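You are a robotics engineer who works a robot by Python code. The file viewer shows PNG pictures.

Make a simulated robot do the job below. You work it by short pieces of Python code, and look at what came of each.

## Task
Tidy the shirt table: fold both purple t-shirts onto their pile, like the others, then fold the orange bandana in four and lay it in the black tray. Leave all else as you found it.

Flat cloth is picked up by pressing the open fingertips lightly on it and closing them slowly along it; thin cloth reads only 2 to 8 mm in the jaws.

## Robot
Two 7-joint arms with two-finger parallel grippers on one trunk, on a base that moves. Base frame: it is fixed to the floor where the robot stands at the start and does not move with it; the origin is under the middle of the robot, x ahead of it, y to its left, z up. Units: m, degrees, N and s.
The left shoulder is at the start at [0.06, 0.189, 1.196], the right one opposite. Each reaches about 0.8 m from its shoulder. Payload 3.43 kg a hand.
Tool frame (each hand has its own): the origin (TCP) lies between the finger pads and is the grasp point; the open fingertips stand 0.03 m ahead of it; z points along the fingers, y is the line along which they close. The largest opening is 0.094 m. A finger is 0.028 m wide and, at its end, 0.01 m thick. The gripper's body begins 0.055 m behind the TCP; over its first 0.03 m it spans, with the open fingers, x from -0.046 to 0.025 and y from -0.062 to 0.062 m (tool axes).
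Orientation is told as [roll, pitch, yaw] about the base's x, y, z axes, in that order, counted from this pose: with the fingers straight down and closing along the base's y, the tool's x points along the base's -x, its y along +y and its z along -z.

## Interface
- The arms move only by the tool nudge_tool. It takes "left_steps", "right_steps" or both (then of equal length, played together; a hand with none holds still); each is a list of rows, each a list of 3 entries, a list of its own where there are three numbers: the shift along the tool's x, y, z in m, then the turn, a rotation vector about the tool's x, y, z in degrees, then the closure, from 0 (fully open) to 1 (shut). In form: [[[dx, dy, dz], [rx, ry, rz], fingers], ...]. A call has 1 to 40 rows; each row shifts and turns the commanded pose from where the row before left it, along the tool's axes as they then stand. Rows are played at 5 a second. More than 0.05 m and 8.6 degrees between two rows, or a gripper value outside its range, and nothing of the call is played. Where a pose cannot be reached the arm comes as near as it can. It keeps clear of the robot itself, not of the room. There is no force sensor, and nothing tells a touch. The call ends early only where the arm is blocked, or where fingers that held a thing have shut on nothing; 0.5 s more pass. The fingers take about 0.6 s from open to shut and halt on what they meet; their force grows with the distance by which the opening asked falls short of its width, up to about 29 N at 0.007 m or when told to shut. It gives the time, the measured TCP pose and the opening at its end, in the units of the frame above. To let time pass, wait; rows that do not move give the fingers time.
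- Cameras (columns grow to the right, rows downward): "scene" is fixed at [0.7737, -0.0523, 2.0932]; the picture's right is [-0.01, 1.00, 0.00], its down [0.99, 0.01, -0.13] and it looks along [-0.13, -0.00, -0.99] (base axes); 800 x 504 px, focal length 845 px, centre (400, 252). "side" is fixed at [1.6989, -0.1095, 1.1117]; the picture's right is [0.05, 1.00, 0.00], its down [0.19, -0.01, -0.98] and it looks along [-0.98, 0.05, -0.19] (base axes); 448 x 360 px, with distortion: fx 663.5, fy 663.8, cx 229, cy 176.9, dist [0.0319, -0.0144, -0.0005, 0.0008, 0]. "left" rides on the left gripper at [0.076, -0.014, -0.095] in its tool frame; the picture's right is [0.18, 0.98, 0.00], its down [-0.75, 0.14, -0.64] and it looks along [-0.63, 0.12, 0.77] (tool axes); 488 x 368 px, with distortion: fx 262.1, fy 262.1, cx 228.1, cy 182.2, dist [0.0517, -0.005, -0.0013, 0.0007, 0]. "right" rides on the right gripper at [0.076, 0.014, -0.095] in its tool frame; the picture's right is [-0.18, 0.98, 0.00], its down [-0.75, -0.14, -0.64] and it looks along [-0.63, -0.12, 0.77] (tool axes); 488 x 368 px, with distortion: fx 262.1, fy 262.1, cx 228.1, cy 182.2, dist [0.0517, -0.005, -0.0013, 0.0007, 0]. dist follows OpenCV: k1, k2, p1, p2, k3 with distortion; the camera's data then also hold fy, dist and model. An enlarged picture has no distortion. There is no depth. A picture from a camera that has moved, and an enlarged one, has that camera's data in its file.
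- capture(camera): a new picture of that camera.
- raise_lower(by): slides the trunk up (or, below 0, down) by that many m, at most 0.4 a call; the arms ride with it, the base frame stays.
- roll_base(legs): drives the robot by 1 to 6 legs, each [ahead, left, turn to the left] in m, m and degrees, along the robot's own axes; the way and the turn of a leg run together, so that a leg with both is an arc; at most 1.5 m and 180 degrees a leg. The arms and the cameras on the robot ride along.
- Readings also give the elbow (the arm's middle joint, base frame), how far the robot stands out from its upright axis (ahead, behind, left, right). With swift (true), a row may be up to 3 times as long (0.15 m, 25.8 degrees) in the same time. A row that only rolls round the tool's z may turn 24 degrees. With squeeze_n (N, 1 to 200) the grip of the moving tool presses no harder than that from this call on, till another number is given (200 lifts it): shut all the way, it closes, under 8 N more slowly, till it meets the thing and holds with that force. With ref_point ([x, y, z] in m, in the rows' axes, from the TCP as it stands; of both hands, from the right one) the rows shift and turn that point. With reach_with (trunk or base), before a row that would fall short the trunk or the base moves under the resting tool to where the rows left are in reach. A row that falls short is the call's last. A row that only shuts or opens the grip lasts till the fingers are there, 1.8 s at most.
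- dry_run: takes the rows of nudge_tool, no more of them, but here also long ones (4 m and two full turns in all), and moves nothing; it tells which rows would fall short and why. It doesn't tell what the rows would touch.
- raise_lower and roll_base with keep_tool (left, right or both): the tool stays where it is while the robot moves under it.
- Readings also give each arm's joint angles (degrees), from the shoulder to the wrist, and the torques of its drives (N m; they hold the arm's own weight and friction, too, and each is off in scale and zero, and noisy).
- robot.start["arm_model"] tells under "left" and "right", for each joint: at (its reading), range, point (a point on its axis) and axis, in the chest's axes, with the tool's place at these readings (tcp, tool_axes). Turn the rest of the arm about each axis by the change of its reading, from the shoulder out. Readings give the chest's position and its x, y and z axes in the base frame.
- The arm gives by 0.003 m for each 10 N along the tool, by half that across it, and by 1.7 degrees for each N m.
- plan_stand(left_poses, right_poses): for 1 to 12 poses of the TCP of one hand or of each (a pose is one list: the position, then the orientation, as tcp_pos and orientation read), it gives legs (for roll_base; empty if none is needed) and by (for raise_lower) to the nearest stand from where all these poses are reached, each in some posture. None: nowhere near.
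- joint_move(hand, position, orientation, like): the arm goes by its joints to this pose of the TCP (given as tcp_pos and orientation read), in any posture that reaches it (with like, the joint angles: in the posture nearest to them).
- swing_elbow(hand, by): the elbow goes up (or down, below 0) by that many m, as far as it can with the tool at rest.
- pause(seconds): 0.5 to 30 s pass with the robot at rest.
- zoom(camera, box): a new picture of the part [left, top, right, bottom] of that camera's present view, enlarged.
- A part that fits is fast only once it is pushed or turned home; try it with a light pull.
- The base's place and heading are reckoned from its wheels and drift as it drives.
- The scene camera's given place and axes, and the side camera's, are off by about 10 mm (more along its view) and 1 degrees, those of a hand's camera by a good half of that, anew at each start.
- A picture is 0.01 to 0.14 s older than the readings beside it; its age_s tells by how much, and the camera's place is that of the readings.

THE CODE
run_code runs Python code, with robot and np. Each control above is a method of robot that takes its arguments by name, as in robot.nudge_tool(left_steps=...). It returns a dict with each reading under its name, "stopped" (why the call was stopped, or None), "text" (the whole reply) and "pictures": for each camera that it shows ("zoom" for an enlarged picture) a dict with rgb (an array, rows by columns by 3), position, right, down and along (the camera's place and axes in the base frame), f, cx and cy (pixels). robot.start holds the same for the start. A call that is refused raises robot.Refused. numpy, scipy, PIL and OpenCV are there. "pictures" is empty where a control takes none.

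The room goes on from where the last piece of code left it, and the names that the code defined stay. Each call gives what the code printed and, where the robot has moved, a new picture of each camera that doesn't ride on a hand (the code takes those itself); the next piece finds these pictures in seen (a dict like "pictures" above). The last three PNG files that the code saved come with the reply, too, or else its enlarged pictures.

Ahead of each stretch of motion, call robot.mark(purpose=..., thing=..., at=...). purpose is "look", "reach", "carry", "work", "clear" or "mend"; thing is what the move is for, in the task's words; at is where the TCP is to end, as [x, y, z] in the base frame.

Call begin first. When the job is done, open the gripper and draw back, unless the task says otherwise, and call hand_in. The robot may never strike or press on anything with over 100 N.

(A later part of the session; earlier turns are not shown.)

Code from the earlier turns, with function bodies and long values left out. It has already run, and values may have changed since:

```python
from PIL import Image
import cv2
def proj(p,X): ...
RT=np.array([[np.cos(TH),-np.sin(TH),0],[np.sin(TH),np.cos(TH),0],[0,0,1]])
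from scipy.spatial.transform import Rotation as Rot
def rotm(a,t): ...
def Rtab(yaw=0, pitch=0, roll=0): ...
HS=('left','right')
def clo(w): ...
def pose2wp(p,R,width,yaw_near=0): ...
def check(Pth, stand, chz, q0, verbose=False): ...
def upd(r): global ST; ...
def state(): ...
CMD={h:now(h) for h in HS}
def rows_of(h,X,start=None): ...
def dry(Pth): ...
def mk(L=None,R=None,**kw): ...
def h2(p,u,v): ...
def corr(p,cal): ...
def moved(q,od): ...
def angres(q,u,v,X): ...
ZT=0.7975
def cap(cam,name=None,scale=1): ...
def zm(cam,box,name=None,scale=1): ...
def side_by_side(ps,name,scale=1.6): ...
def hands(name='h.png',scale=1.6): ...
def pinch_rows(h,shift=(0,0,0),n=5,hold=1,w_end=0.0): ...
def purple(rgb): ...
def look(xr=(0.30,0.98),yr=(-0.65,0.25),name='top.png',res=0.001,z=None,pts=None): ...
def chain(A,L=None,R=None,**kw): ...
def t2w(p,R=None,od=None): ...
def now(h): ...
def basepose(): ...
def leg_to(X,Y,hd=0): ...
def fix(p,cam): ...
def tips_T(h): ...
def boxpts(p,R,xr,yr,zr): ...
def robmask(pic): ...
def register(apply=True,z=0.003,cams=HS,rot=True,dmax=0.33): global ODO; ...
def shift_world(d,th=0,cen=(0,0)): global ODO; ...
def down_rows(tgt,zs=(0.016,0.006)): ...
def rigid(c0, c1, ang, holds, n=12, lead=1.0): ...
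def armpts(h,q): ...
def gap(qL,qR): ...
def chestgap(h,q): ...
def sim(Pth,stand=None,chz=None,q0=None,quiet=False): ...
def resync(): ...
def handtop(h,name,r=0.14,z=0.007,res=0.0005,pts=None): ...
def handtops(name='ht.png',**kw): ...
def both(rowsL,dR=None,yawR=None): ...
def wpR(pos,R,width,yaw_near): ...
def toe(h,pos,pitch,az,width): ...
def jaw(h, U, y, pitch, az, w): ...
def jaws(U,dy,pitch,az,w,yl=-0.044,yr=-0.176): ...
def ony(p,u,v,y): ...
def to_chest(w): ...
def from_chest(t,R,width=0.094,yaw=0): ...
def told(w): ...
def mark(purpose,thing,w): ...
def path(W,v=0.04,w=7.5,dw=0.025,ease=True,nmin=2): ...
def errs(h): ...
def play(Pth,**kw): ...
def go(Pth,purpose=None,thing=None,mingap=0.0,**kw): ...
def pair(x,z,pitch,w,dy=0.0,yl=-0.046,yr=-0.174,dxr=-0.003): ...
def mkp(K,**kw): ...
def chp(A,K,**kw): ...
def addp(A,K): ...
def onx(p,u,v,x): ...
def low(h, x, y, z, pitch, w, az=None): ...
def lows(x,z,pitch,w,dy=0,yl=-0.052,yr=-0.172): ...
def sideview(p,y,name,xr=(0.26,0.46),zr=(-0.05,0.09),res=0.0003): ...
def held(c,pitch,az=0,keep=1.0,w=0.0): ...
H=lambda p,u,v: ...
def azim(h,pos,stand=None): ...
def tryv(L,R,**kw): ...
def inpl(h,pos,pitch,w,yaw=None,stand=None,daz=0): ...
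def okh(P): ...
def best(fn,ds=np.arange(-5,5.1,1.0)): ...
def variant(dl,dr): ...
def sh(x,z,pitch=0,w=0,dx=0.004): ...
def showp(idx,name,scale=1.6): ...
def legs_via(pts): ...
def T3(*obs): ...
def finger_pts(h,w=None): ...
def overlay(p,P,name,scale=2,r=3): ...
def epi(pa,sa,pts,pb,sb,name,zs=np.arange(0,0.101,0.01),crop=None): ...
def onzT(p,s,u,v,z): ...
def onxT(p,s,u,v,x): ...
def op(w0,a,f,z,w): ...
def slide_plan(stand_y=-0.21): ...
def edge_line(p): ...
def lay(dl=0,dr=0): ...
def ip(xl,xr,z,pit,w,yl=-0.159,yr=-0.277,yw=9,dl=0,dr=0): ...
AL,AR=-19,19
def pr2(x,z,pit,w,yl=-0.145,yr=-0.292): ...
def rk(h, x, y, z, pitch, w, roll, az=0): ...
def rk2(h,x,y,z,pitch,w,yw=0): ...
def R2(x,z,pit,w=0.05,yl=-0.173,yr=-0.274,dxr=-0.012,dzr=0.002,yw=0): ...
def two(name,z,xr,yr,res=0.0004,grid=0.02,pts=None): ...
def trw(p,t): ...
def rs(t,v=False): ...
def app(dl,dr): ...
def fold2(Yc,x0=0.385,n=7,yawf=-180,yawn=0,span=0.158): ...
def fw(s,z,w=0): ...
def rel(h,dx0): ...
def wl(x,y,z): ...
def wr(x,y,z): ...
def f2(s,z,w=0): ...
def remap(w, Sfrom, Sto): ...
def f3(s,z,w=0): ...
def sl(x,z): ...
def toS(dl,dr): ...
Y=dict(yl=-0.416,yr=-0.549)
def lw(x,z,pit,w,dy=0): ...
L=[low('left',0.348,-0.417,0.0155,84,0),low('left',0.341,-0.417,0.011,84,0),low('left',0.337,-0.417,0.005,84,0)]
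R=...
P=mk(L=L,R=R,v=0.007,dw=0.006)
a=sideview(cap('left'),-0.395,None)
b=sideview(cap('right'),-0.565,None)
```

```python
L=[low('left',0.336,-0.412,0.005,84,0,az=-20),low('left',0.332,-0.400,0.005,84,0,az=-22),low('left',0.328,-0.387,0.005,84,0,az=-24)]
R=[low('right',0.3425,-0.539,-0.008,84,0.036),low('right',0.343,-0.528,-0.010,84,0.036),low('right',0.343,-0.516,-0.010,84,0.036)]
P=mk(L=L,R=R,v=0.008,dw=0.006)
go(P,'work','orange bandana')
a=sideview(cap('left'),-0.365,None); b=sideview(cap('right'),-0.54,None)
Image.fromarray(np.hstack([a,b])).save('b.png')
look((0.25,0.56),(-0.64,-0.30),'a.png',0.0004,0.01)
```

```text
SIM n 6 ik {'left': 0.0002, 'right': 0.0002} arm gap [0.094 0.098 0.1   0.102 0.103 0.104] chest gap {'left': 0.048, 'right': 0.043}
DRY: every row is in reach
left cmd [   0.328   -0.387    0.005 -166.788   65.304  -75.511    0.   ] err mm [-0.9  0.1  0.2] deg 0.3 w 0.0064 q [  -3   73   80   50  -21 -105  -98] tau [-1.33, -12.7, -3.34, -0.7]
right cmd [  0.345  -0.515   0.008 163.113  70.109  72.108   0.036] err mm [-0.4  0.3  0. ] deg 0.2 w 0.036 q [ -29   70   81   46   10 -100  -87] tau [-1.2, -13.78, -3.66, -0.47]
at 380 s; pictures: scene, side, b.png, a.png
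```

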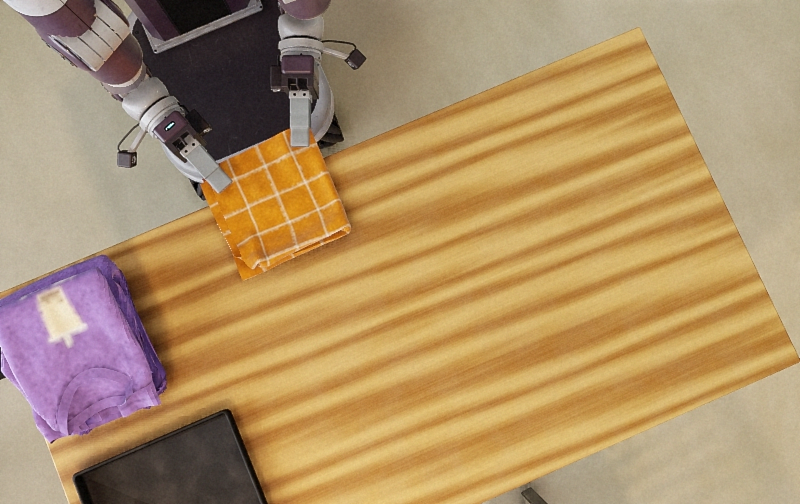

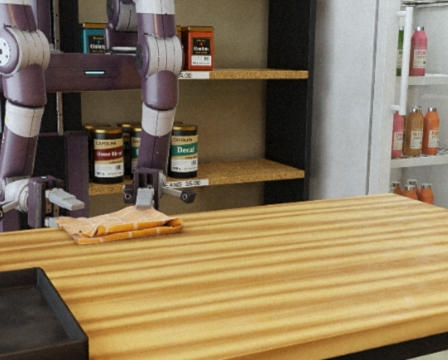

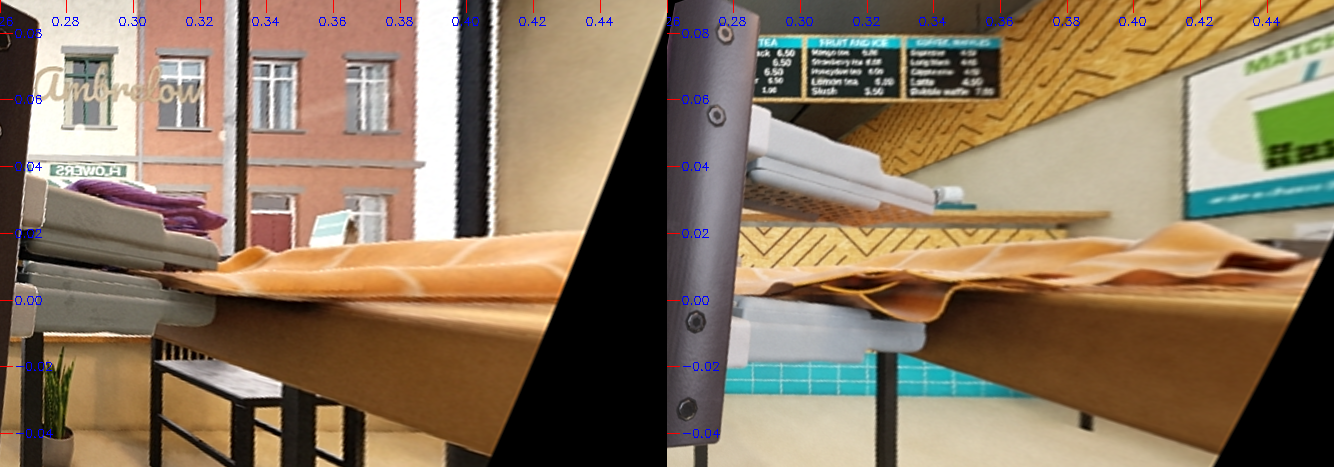

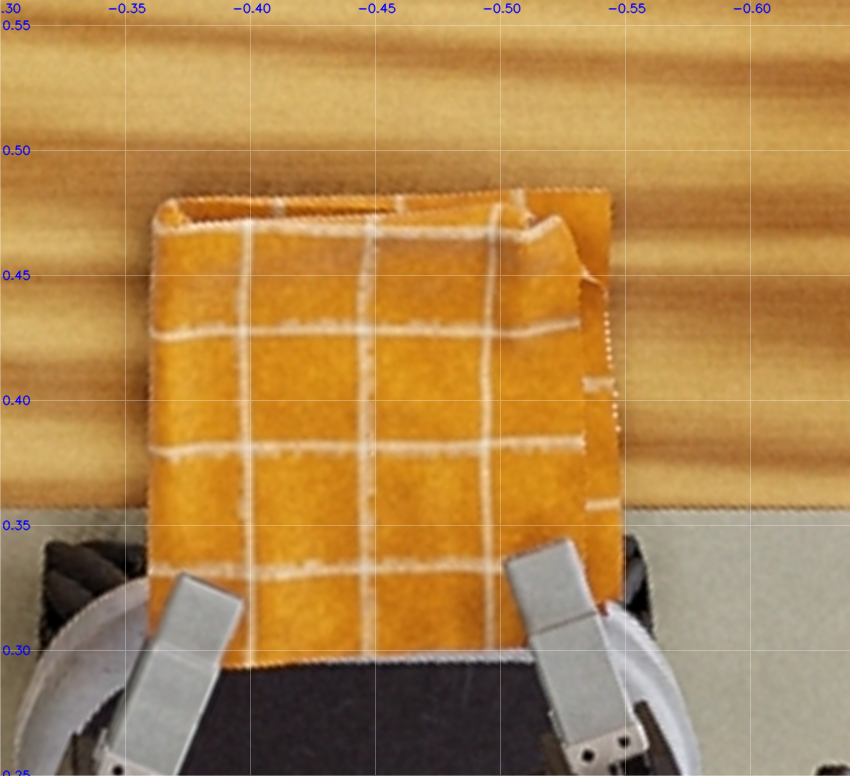

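```python
p=cap('right')
print(proj(p,np.array([[0.325,-0.54,ZT]])@RT.T))
z=zm('right',(200,70,330,220),'z.png')
sideview(z,-0.54,'b.png',xr=(0.28,0.38),zr=(-0.03,0.03),res=0.0001);
```

```text
[[251.1656 143.123 ]]
at 384 s; pictures: z.png, b.png
```

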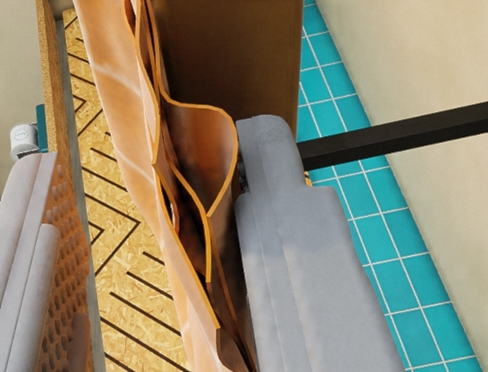

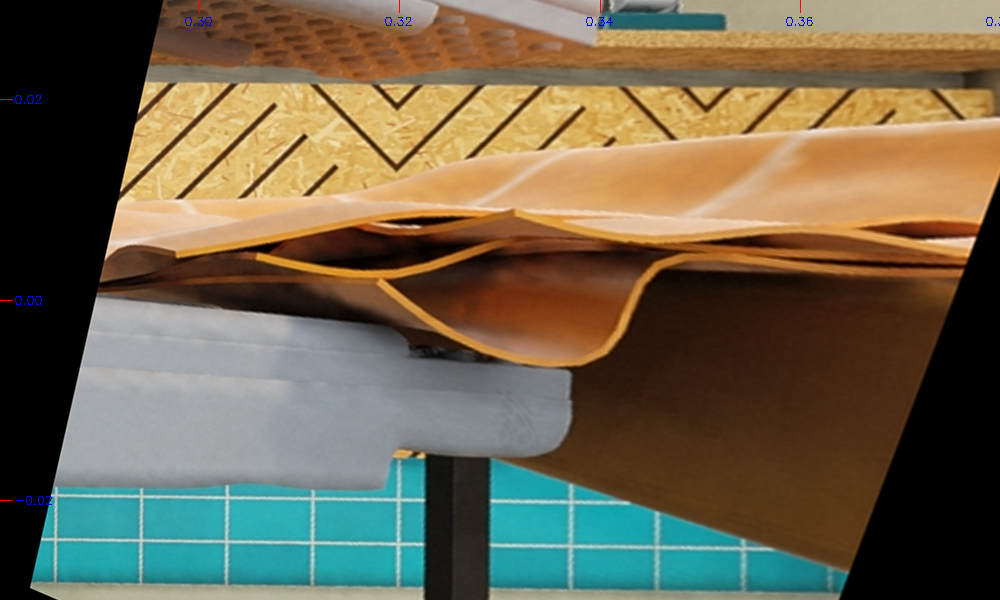

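```python
R=[low('right',0.3415,-0.5165,-0.004,84,0.032),low('right',0.340,-0.517,0.002,84,0.026),low('right',0.340,-0.517,0.004,84,0.014),low('right',0.340,-0.517,0.005,84,0.0)]
P=mk(R=R,v=0.008,dw=0.006)
print(np.round(P['right'][:,[0,1,2,6]],4))
go(P,'reach','orange bandana')
z=zm('right',(190,70,320,220),'z.png')
a=sideview(cap('left'),-0.365,None); b=sideview(cap('right'),-0.54,None)
Image.fromarray(np.hstack([a,b])).save('b.png')
look((0.25,0.56),(-0.64,-0.30),'a.png',0.0004,0.01)
```

```text
[[ 0.3435 -0.5158  0.011   0.0332]
 [ 0.3417 -0.5164  0.0144  0.028 ]
 [ 0.3411 -0.5166  0.0145  0.0229]
 [ 0.3408 -0.5167  0.0125  0.0177]
 [ 0.3406 -0.5168  0.0104  0.0126]
 [ 0.3404 -0.5169  0.0084  0.0075]
 [ 0.3401 -0.517   0.0061  0.0023]
 [ 0.34   -0.517   0.005   0.    ]]
SIM n 8 ik {'left': 0.0001, 'right': 0.0002} arm gap [0.104 0.105 0.105 0.105 0.105 0.105 0.105 0.105] chest gap {'left': 0.053, 'right': 0.04}
DRY: every row is in reach
right cmd [  0.34   -0.517   0.005 163.113  70.109  72.108   0.   ] err mm [-0.8  1.  -0.1] deg 0.2 w 0.0072 q [ -30   71   81   45   11 -101  -87] tau [-1.12, -13.31, -3.21, -0.65]
at 392 s; pictures: scene, side, z.png, b.png, a.png
```

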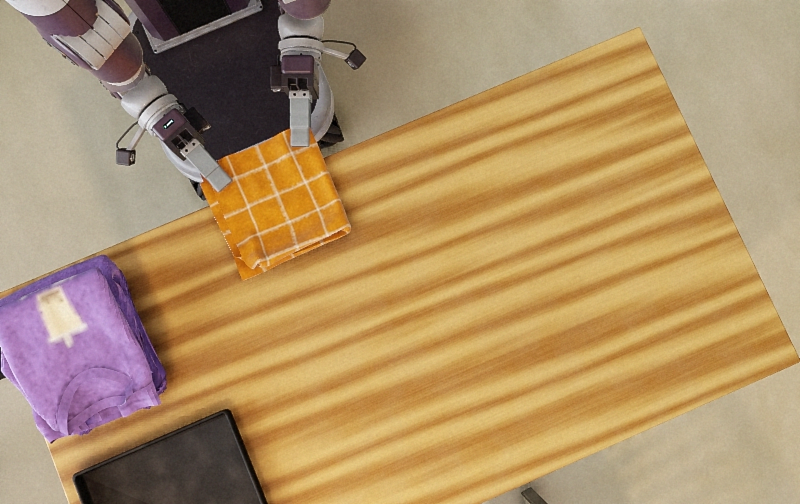

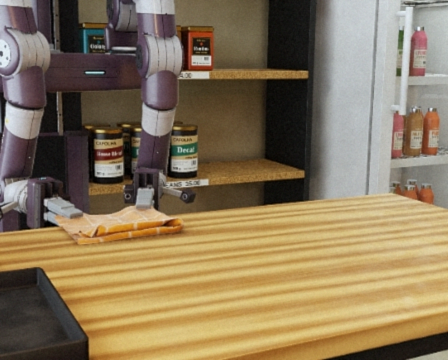

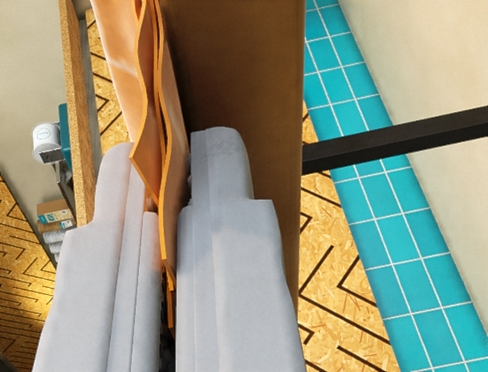

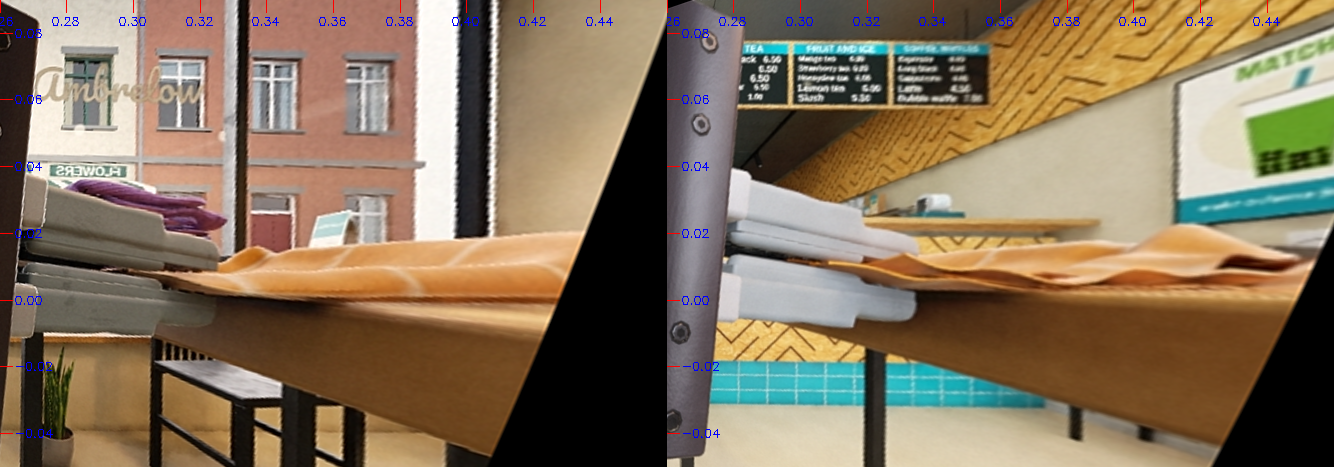

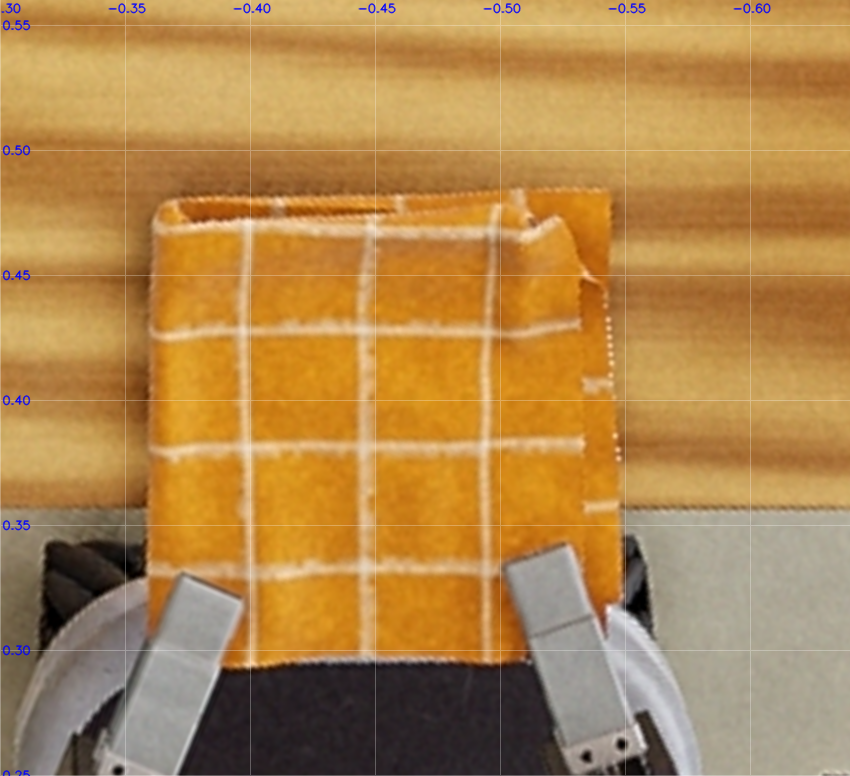

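```python
z=zm('side',(0,240,150,360),'z.png',2)
print(z['rgb'].shape)
```

```text
(358, 448, 3)
at 396 s; pictures: z.png
```

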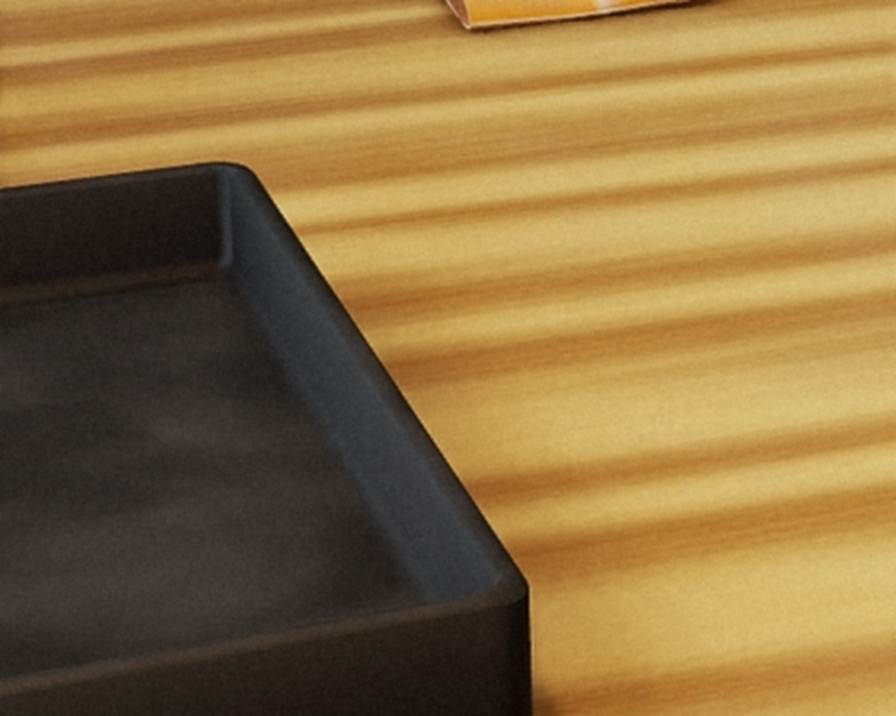

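```python
for zz in (0.028,0.03,0.034):
    print(zz,onzT(z,2,250,165,zz),onzT(z,2,529,588,zz),onzT(z,2,0,692,zz),onzT(z,2,0,189,zz))
print('bandana corner',onzT(z,2,467,28,0.002))
look((0.36,0.95),(-0.98,-0.55),'a.png',0.0006,0.03)
look((0.36,0.95),(-0.98,-0.55),'b.png',0.0006,0.125)
```

```text
0.028 [ 0.6457 -0.6305  0.028 ] [ 0.8862 -0.6289  0.028 ] [ 0.8888 -0.7129  0.028 ] [ 0.6394 -0.682   0.028 ]
0.03 [ 0.6517 -0.6315  0.03  ] [ 0.8905 -0.6299  0.03  ] [ 0.8931 -0.7134  0.03  ] [ 0.6455 -0.6826  0.03  ]
0.034 [ 0.6639 -0.6335  0.034 ] [ 0.8993 -0.6319  0.034 ] [ 0.9018 -0.7142  0.034 ] [ 0.6577 -0.6839  0.034 ]
bandana corner [ 0.4756 -0.5439  0.002 ]
at 401 s; pictures: a.png, b.png
```

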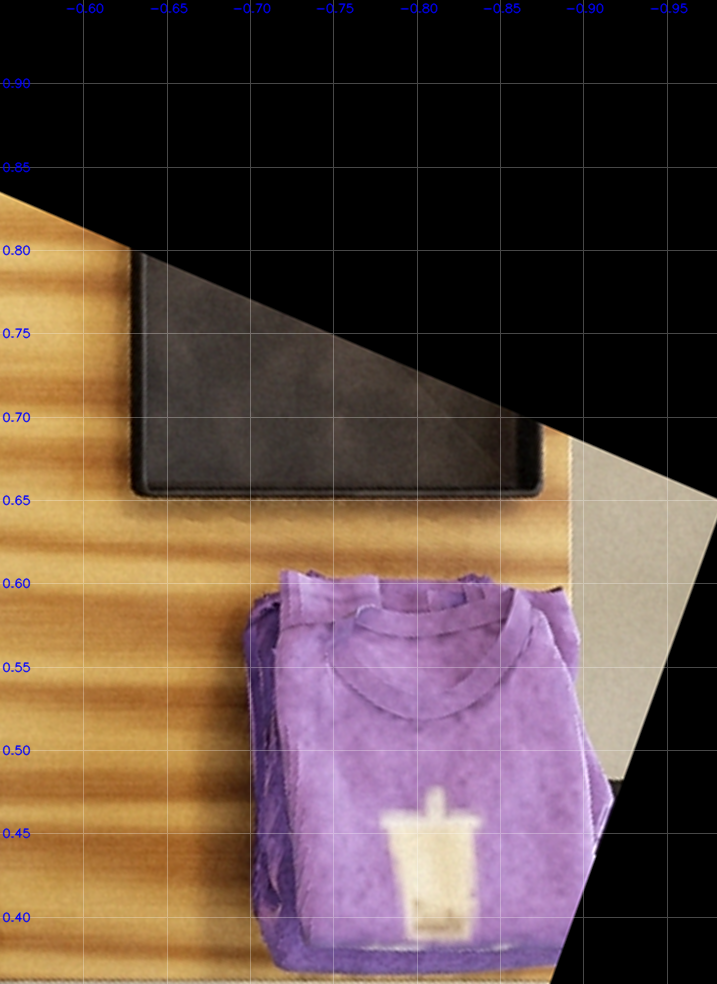

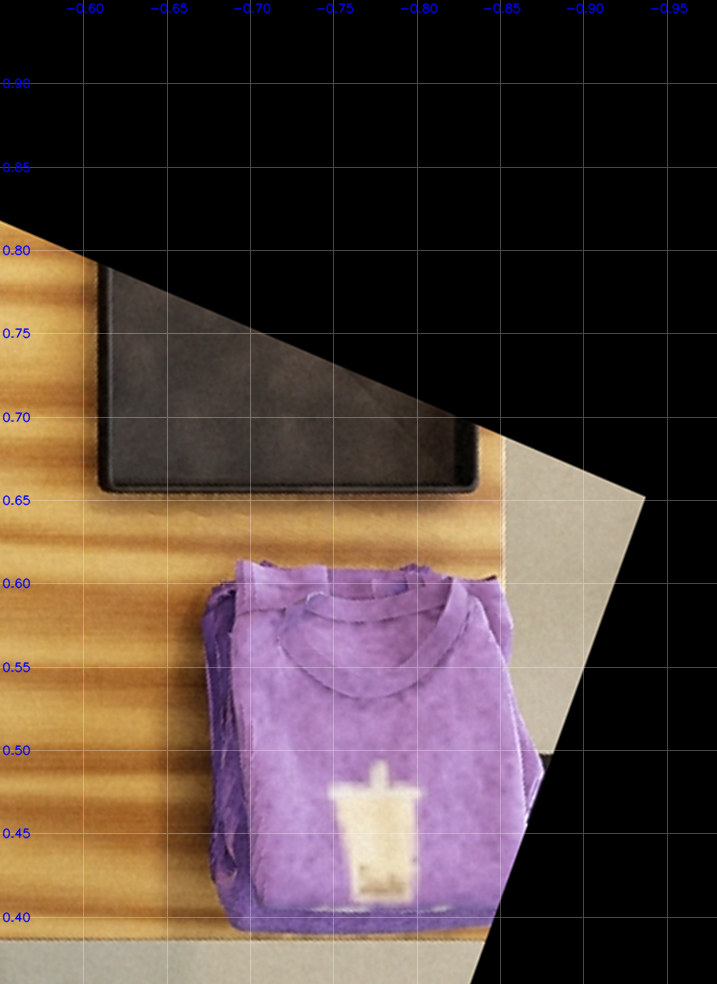

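```python
resync_needed=False
G0={h:CMD[h].copy() for h in HS}
for h in HS: G0[h][6]=0
GC=(G0['left'][:3]+G0['right'][:3])/2; print(GC,G0)
def held(c,pitch,az=0,keep=(1,1),w=0.0):
    out=[]
    for i,h in enumerate(HS):
        Rg=Rtab(*G0[h][3:6]); Ra=rotm([0,0,1],np.radians(az))
        Rn=Rtab(-90 if h=='left' else 90,84); D=Rot.from_matrix(Rg@Rn.T).as_rotvec()
        Rg=Rot.from_rotvec(D*keep[i]).as_matrix()@Rn
        M=Ra@rotm([0,1,0],np.radians(84-pitch)); off=G0[h][:3]-GC; off=np.array([off[0],off[1],0])
        out.append(wpR(np.array(c)+M@off,M@Rg,w,-90 if h=='left' else 90))
    return out
print(np.round(held(GC,84),3))
S0=np.array(basepose()); print(S0)
def lift(): 
    y=GC[1]
    return [held((0.338,y,0.03),80),held((0.352,y,0.08),68),held((0.385,y,0.15),55),held((0.43,y,0.215),45)]
def lay(keep=(1,1),yc=-0.7505,pe=16):
    return [held((0.862,yc,0.205),42,keep=keep),held((0.860,yc,0.16),40,keep=keep),held((0.84,yc,0.125),36,keep=keep),held((0.80,yc,0.088),30,keep=keep),held((0.757,yc,0.048),22,keep=keep),held((0.732,yc,0.02),pe,keep=keep)]
PA=mkp(lift(),v=0.025,w=6)
oA,g,cg=sim(PA); qA={h:oA[h][1][-1] for h in HS}; print(qA); dry(PA)
def test(S1,keep=(1,1),pe=16,chz=None,show=True):
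    S1=np.array(S1,float)
    st={h:remap(PA[h][-1],S0,S1) for h in HS}
    K=lay(keep,pe=pe)
    B=path({h:[st[h],K[0][i]] for i,h in enumerate(HS)},v=0.04)
    C=path({h:[k[i] for k in K] for i,h in enumerate(HS)},v=0.025)
    P={h:np.vstack([B[h],C[h]]) for h in HS}
    o,g,cg=sim(P,tuple(S1),chz,qA)
    if show:
        for h in HS: print(h); print(np.round(np.array(o[h][1])[[len(B[h])-1,-7,-5,-3,-1]]).astype(int))
    Q={h:np.vstack([PA[h][1::2],PA[h][-1:],[remap(w,S1,S0) for w in P[h]]]) for h in HS}
    print(len(Q['left'])); dry(Q)
for S1 in [(0.24,-0.58,0),(0.24,-0.54,-10)]:
    print('==',S1); test(S1)
```

```text
[ 0.334 -0.452  0.005] {'left': array([   0.328 ,   -0.387 ,    0.005 , -166.7877,   65.3045,  -75.5112,
          0.    ]), 'right': array([  0.34  ,  -0.517 ,   0.005 , 163.1131,  70.1086,  72.1082,
         0.    ])}
[[   0.328   -0.387    0.005 -166.788   65.304  -75.511    0.   ]
 [   0.34    -0.517    0.005  163.113   70.109   72.108    0.   ]]
[-0.0732 -0.4738  0.2434]
SIM n 12 ik {'left': 0.0001, 'right': 0.0001} arm gap [0.105 0.105 0.105 0.105 0.105 0.105 0.105 0.105 0.105 0.105 0.105 0.105] chest gap {'left': 0.053, 'right': 0.041}
{'left': array([ -1.7758,   9.0094,  47.7781, 105.7376, -42.3927, -35.0074,
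       -54.695 ]), 'right': array([-13.0004,   5.8917,  55.1094,  98.1486, -20.614 , -27.5898,
       -64.0812])}
DRY: every row is in reach
== (0.24, -0.58, 0)
SIM n 18 ik {'left': 0.0003, 'right': 0.0002} arm gap (0.105, 5) chest gap {'left': 0.185, 'right': 0.176}
left
[[-26  41  25  75 -40  -9 -34]
 [-26  51  25  74 -42 -12 -29]
 [-27  53  24  78 -46 -13 -23]
 [-28  58  18  83 -55 -14 -12]
 [-28  65  11  86 -66 -15   1]]
right
[[  16   40   22   84  -87  -29  -20]
 [  17   49   25   81  -86  -27  -22]
 [  18   50   26   84  -88  -26  -22]
 [  18   54   24   86  -94  -24  -16]
 [  18   59   21   87 -102  -23   -8]]
25
DRY: every row is in reach
== (0.24, -0.54, -10)
SIM n 18 ik {'left': 0.0003, 'right': 0.0002} arm gap (0.105, 2) chest gap {'left': 0.186, 'right': 0.179}
left
[[-20  34  37  70 -18  -8 -52]
 [-21  45  35  71 -26 -12 -42]
 [-23  47  33  76 -31 -13 -34]
 [-23  53  27  81 -41 -14 -21]
 [-24  60  19  84 -53 -15  -8]]
right
[[   9   50   12   77 -100  -31   -7]
 [   9   58   15   75 -101  -29   -8]
 [  10   59   16   78 -104  -28   -7]
 [  11   62   15   80 -111  -27    0]
 [  11   66   12   80 -119  -27    8]]
25
DRY: every row is in reach
at 406 s; pictures: scene, side
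```

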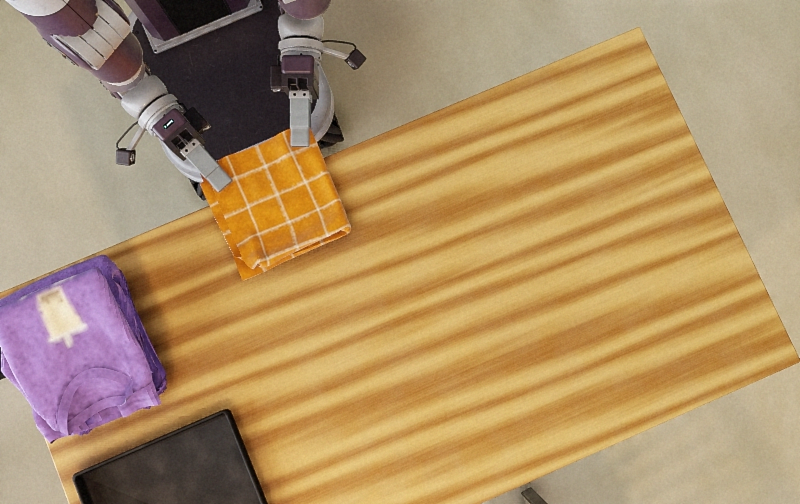

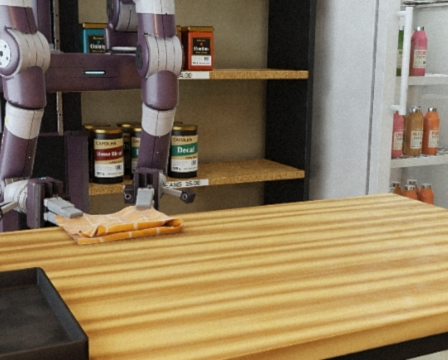

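```python
go(PA,'carry','orange bandana')
hands('h.png')
zm('side',(20,60,220,260),'z.png',1.6)
```

```text
SIM n 12 ik {'left': 0.0001, 'right': 0.0001} arm gap [0.105 0.105 0.105 0.105 0.105 0.105 0.105 0.105 0.105 0.105 0.105 0.105] chest gap {'left': 0.053, 'right': 0.041}
DRY: every row is in reach
left cmd [   0.425   -0.387    0.219 -114.3     39.813  -31.777    0.   ] err mm [-0.2  0.6  0.3] deg 0.2 w 0.0064 q [ -1   7  49 107 -43 -35 -55] tau [-1.12, -13.44, -12.31, -4.25]
right cmd [  0.435  -0.517   0.211 109.802  41.682  25.692   0.   ] err mm [0.  0.4 0.1] deg 0.2 w 0.0072 q [-14   7  53 101 -19 -29 -65] tau [-0.73, -13.54, -12.5, -2.99]
at 414 s; pictures: scene, side, h.png, z.png
```

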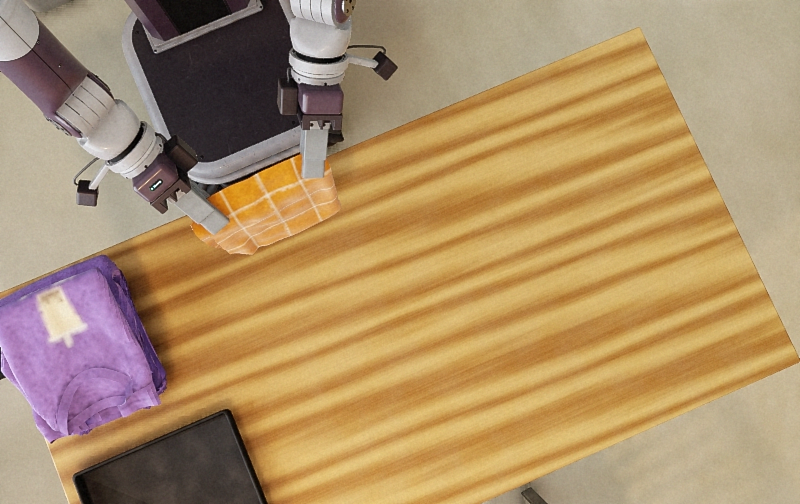

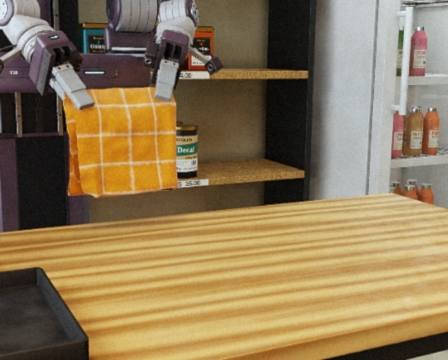

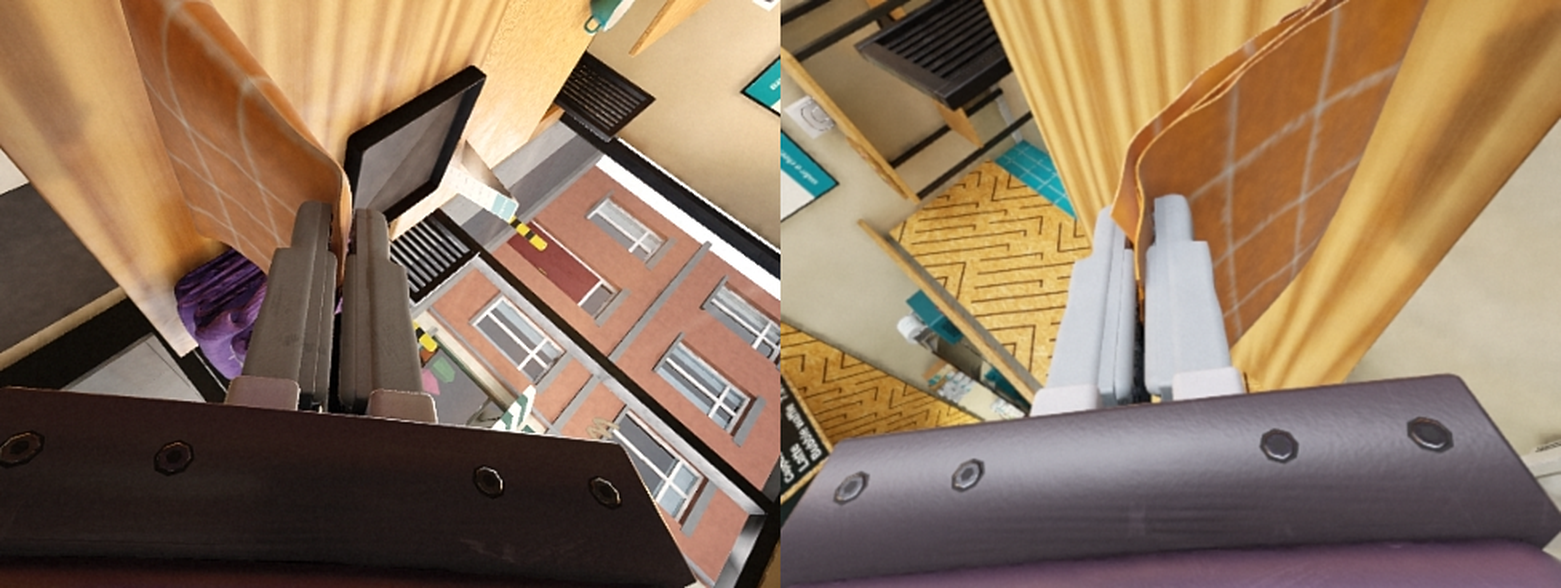

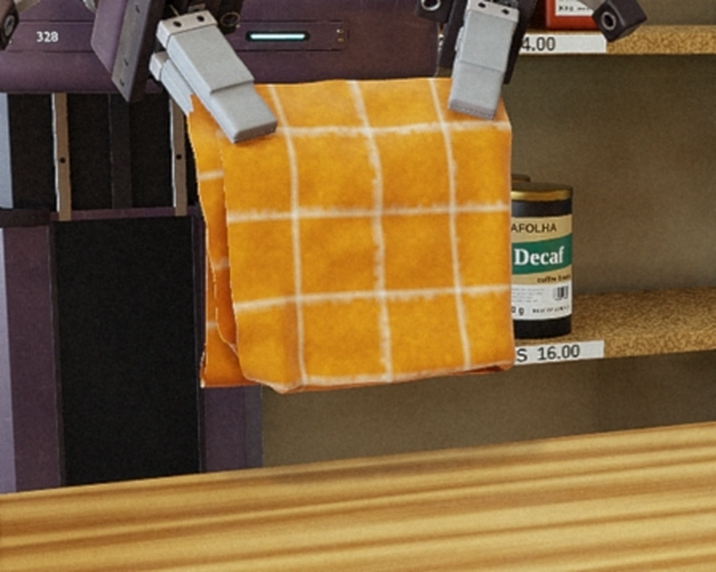

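```python
S1=(0.23,-0.585,0.0)
mark('carry','orange bandana',remap(CMD['right'],np.array(basepose()),np.array(S1)))
lg=leg_to(*S1); print(lg)
r=upd(robot.roll_base(legs=[lg])); print(r['stopped'])
resync(); state()
hands('h.png')
```

```text
[0.30298130185467564, -0.11186272350331852, -0.24339191330414778]
None
t 417.3 base [ 0.231 -0.589 -0.357] chest z 1.2012
left [   0.7286   -0.5055    0.219  -114.9912   39.6327  -32.1251    0.0064] q [-0.9, 6.7, 49.5, 106.6, -42.7, -35.5, -55.2] tau [-1.2, -13.25, -12.43, -4.74, 0.13, -1.15, 0.0]
right [  0.7369  -0.636    0.2114 109.1673  42.0058  25.4747   0.0072] q [-14.1, 6.6, 52.7, 101.1, -18.4, -29.0, -65.5] tau [-0.8, -12.95, -13.04, -3.19, 0.02, -0.5, -0.12]
at 418 s; pictures: scene, side, h.png
```

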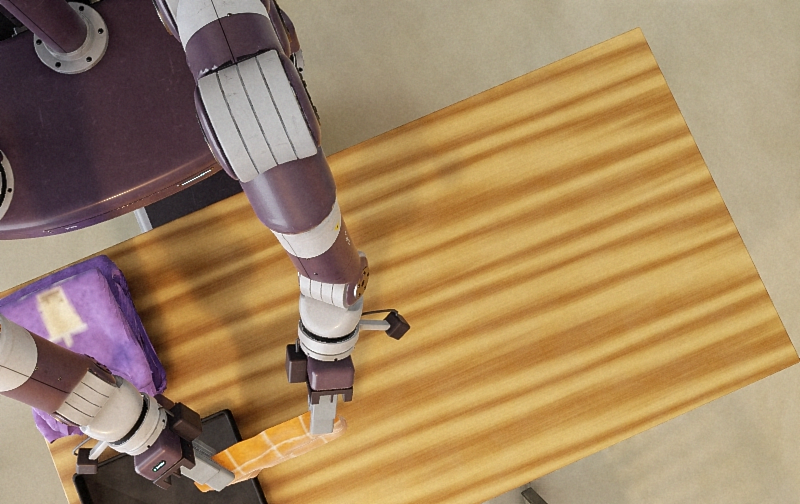

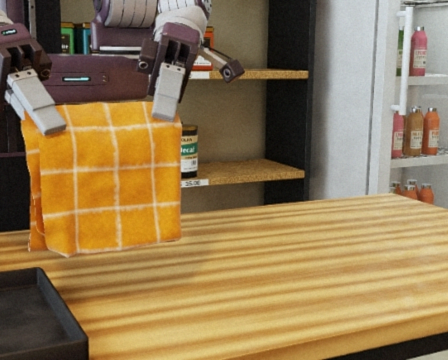

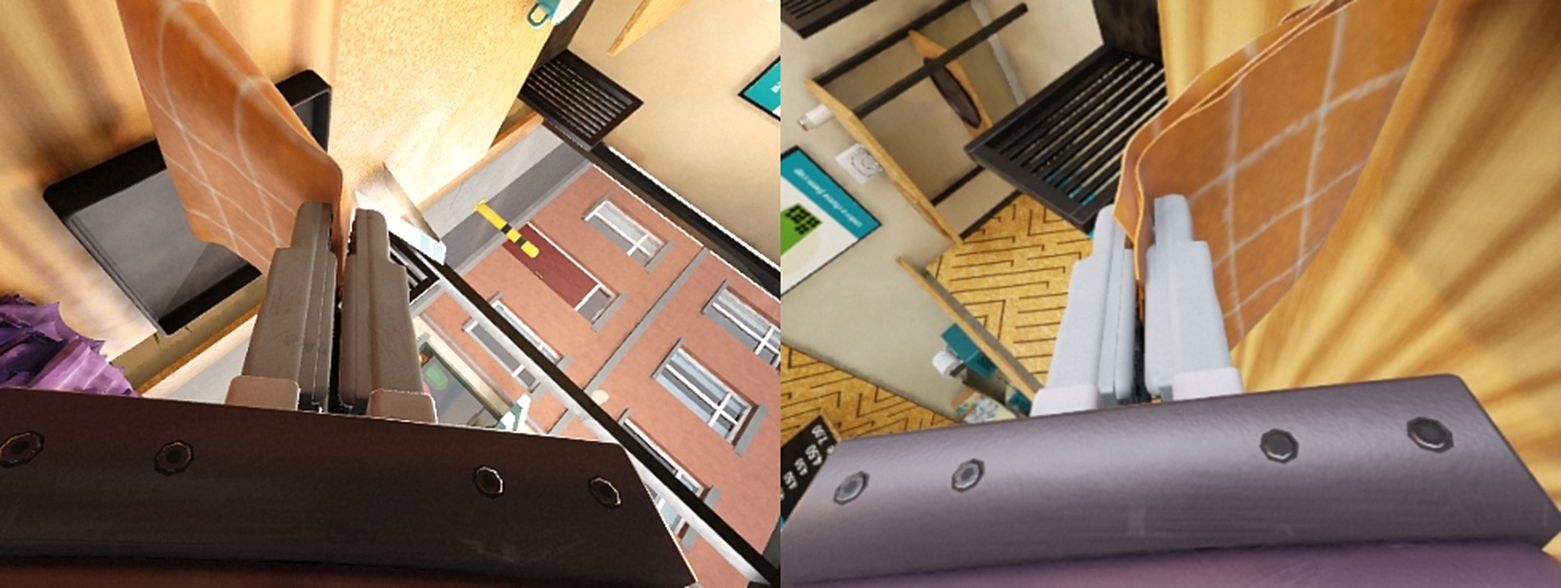

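```python
pl=cap('left'); pr=cap('right')
for uv in [(44,193),(331,86),(166,335)]: print(uv,onzT(pl,1.6,*uv,0.03))
two('t.png',0.03,(0.58,0.96),(-0.94,-0.50),res=0.0006,grid=0.05)
sc=cap('scene'); sd=cap('side')
def draw(p,pts,name,scale=2):
    im=cv2.resize(p['rgb'],None,fx=scale,fy=scale,interpolation=cv2.INTER_CUBIC)
    for q in pts:
        u,v=proj(p,(np.array([q])+[0,0,ZT])@RT.T)[0]; cv2.circle(im,(int((u+0.5)*scale),int((v+0.5)*scale)),3,(255,0,0),-1)
    Image.fromarray(im).save(name)
def tipc(h):
    w=CMD[h]; R=Rtab(*w[3:6]); return [w[:3]+R@np.array([sx*0.014,sy*(w[6]/2+0.01),0]) for sx in(-1,1) for sy in (-1,1)]
zs=zm('side',(0,60,220,240)); draw(zs,tipc('left')+tipc('right'),'s.png',2)
zc=zm('scene',(150,380,380,504)); draw(zc,tipc('left')+tipc('right'),'c.png',1.2)
```

```text
(44, 193) [ 0.6582 -0.6216  0.03  ]
(331, 86) [ 0.8925 -0.6454  0.03  ]
(166, 335) [ 0.6556 -0.8795  0.03  ]
at 424 s; pictures: t.png, s.png, c.png
```

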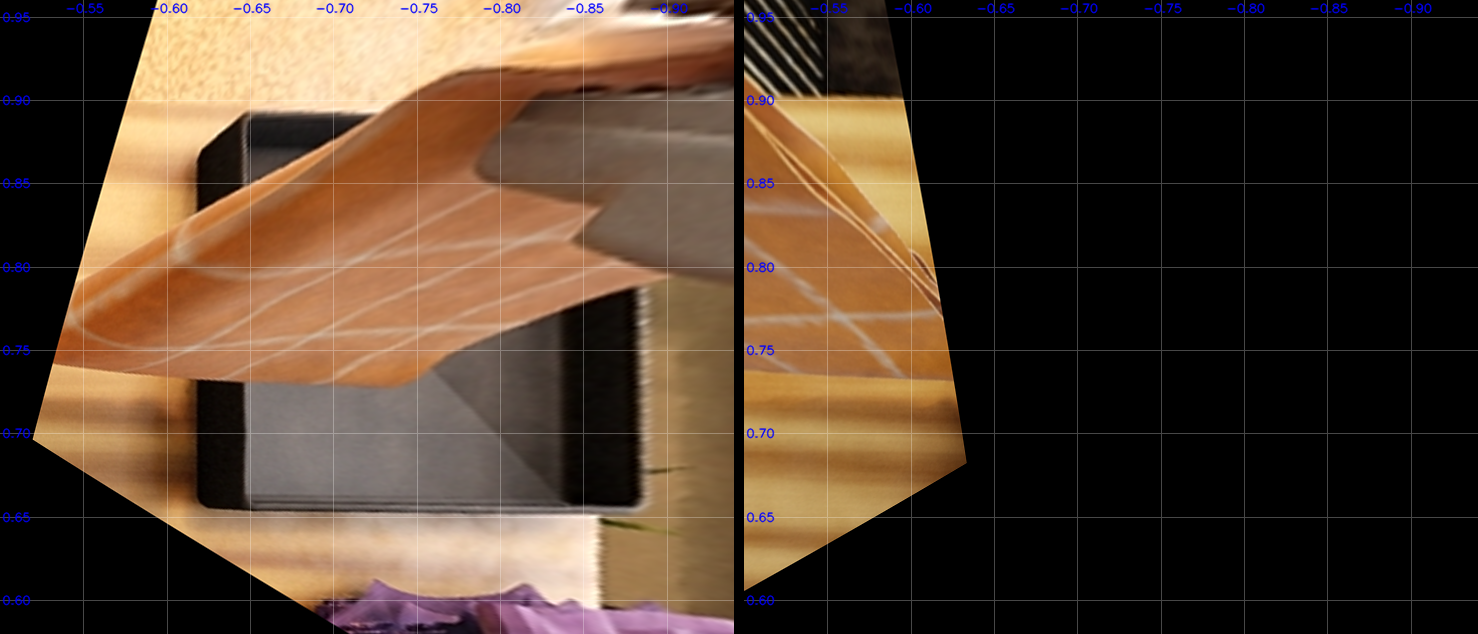

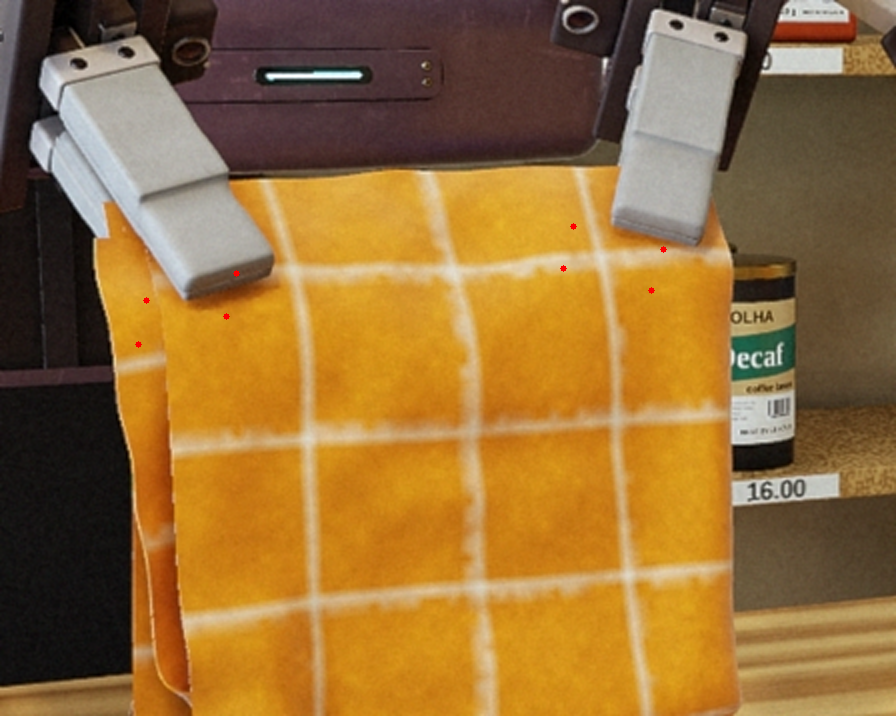

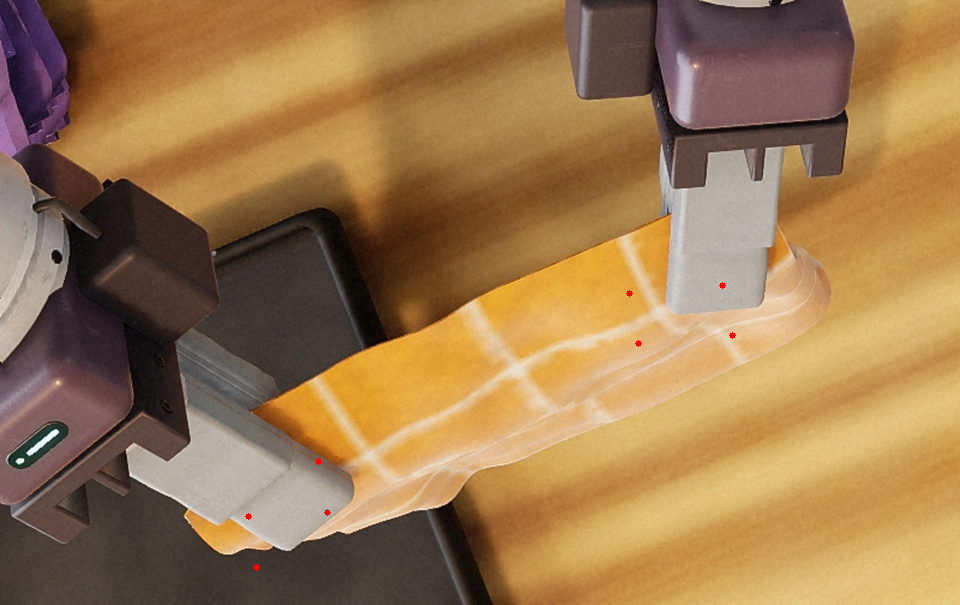

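```python
shift_world((-0.001,0.012)); resync(); state()
pl=cap('left'); pr=cap('right')
zs=zm('side',(0,170,220,300),'s.png',2.5)
zl=zm('left',(70,0,250,190),'l.png',2)
zc=zm('scene',(170,390,370,504),'c.png',1.4)
print(zs['rgb'].shape,zl['rgb'].shape,zc['rgb'].shape)
```

```text
t 417.3 base [ 0.23  -0.577 -0.357] chest z 1.2012
left [   0.7276   -0.4935    0.219  -114.9912   39.6327  -32.1251    0.0064] q [-0.9, 6.7, 49.5, 106.6, -42.7, -35.5, -55.2] tau [-1.2, -13.25, -12.43, -4.74, 0.13, -1.15, 0.0]
right [  0.7359  -0.624    0.2114 109.1673  42.0058  25.4747   0.0072] q [-14.1, 6.6, 52.7, 101.1, -18.4, -29.0, -65.5] tau [-0.8, -12.95, -13.04, -3.19, 0.02, -0.5, -0.12]
(358, 448, 3) (372, 488, 3) (504, 800, 3)
at 430 s; pictures: s.png, l.png, c.png
```

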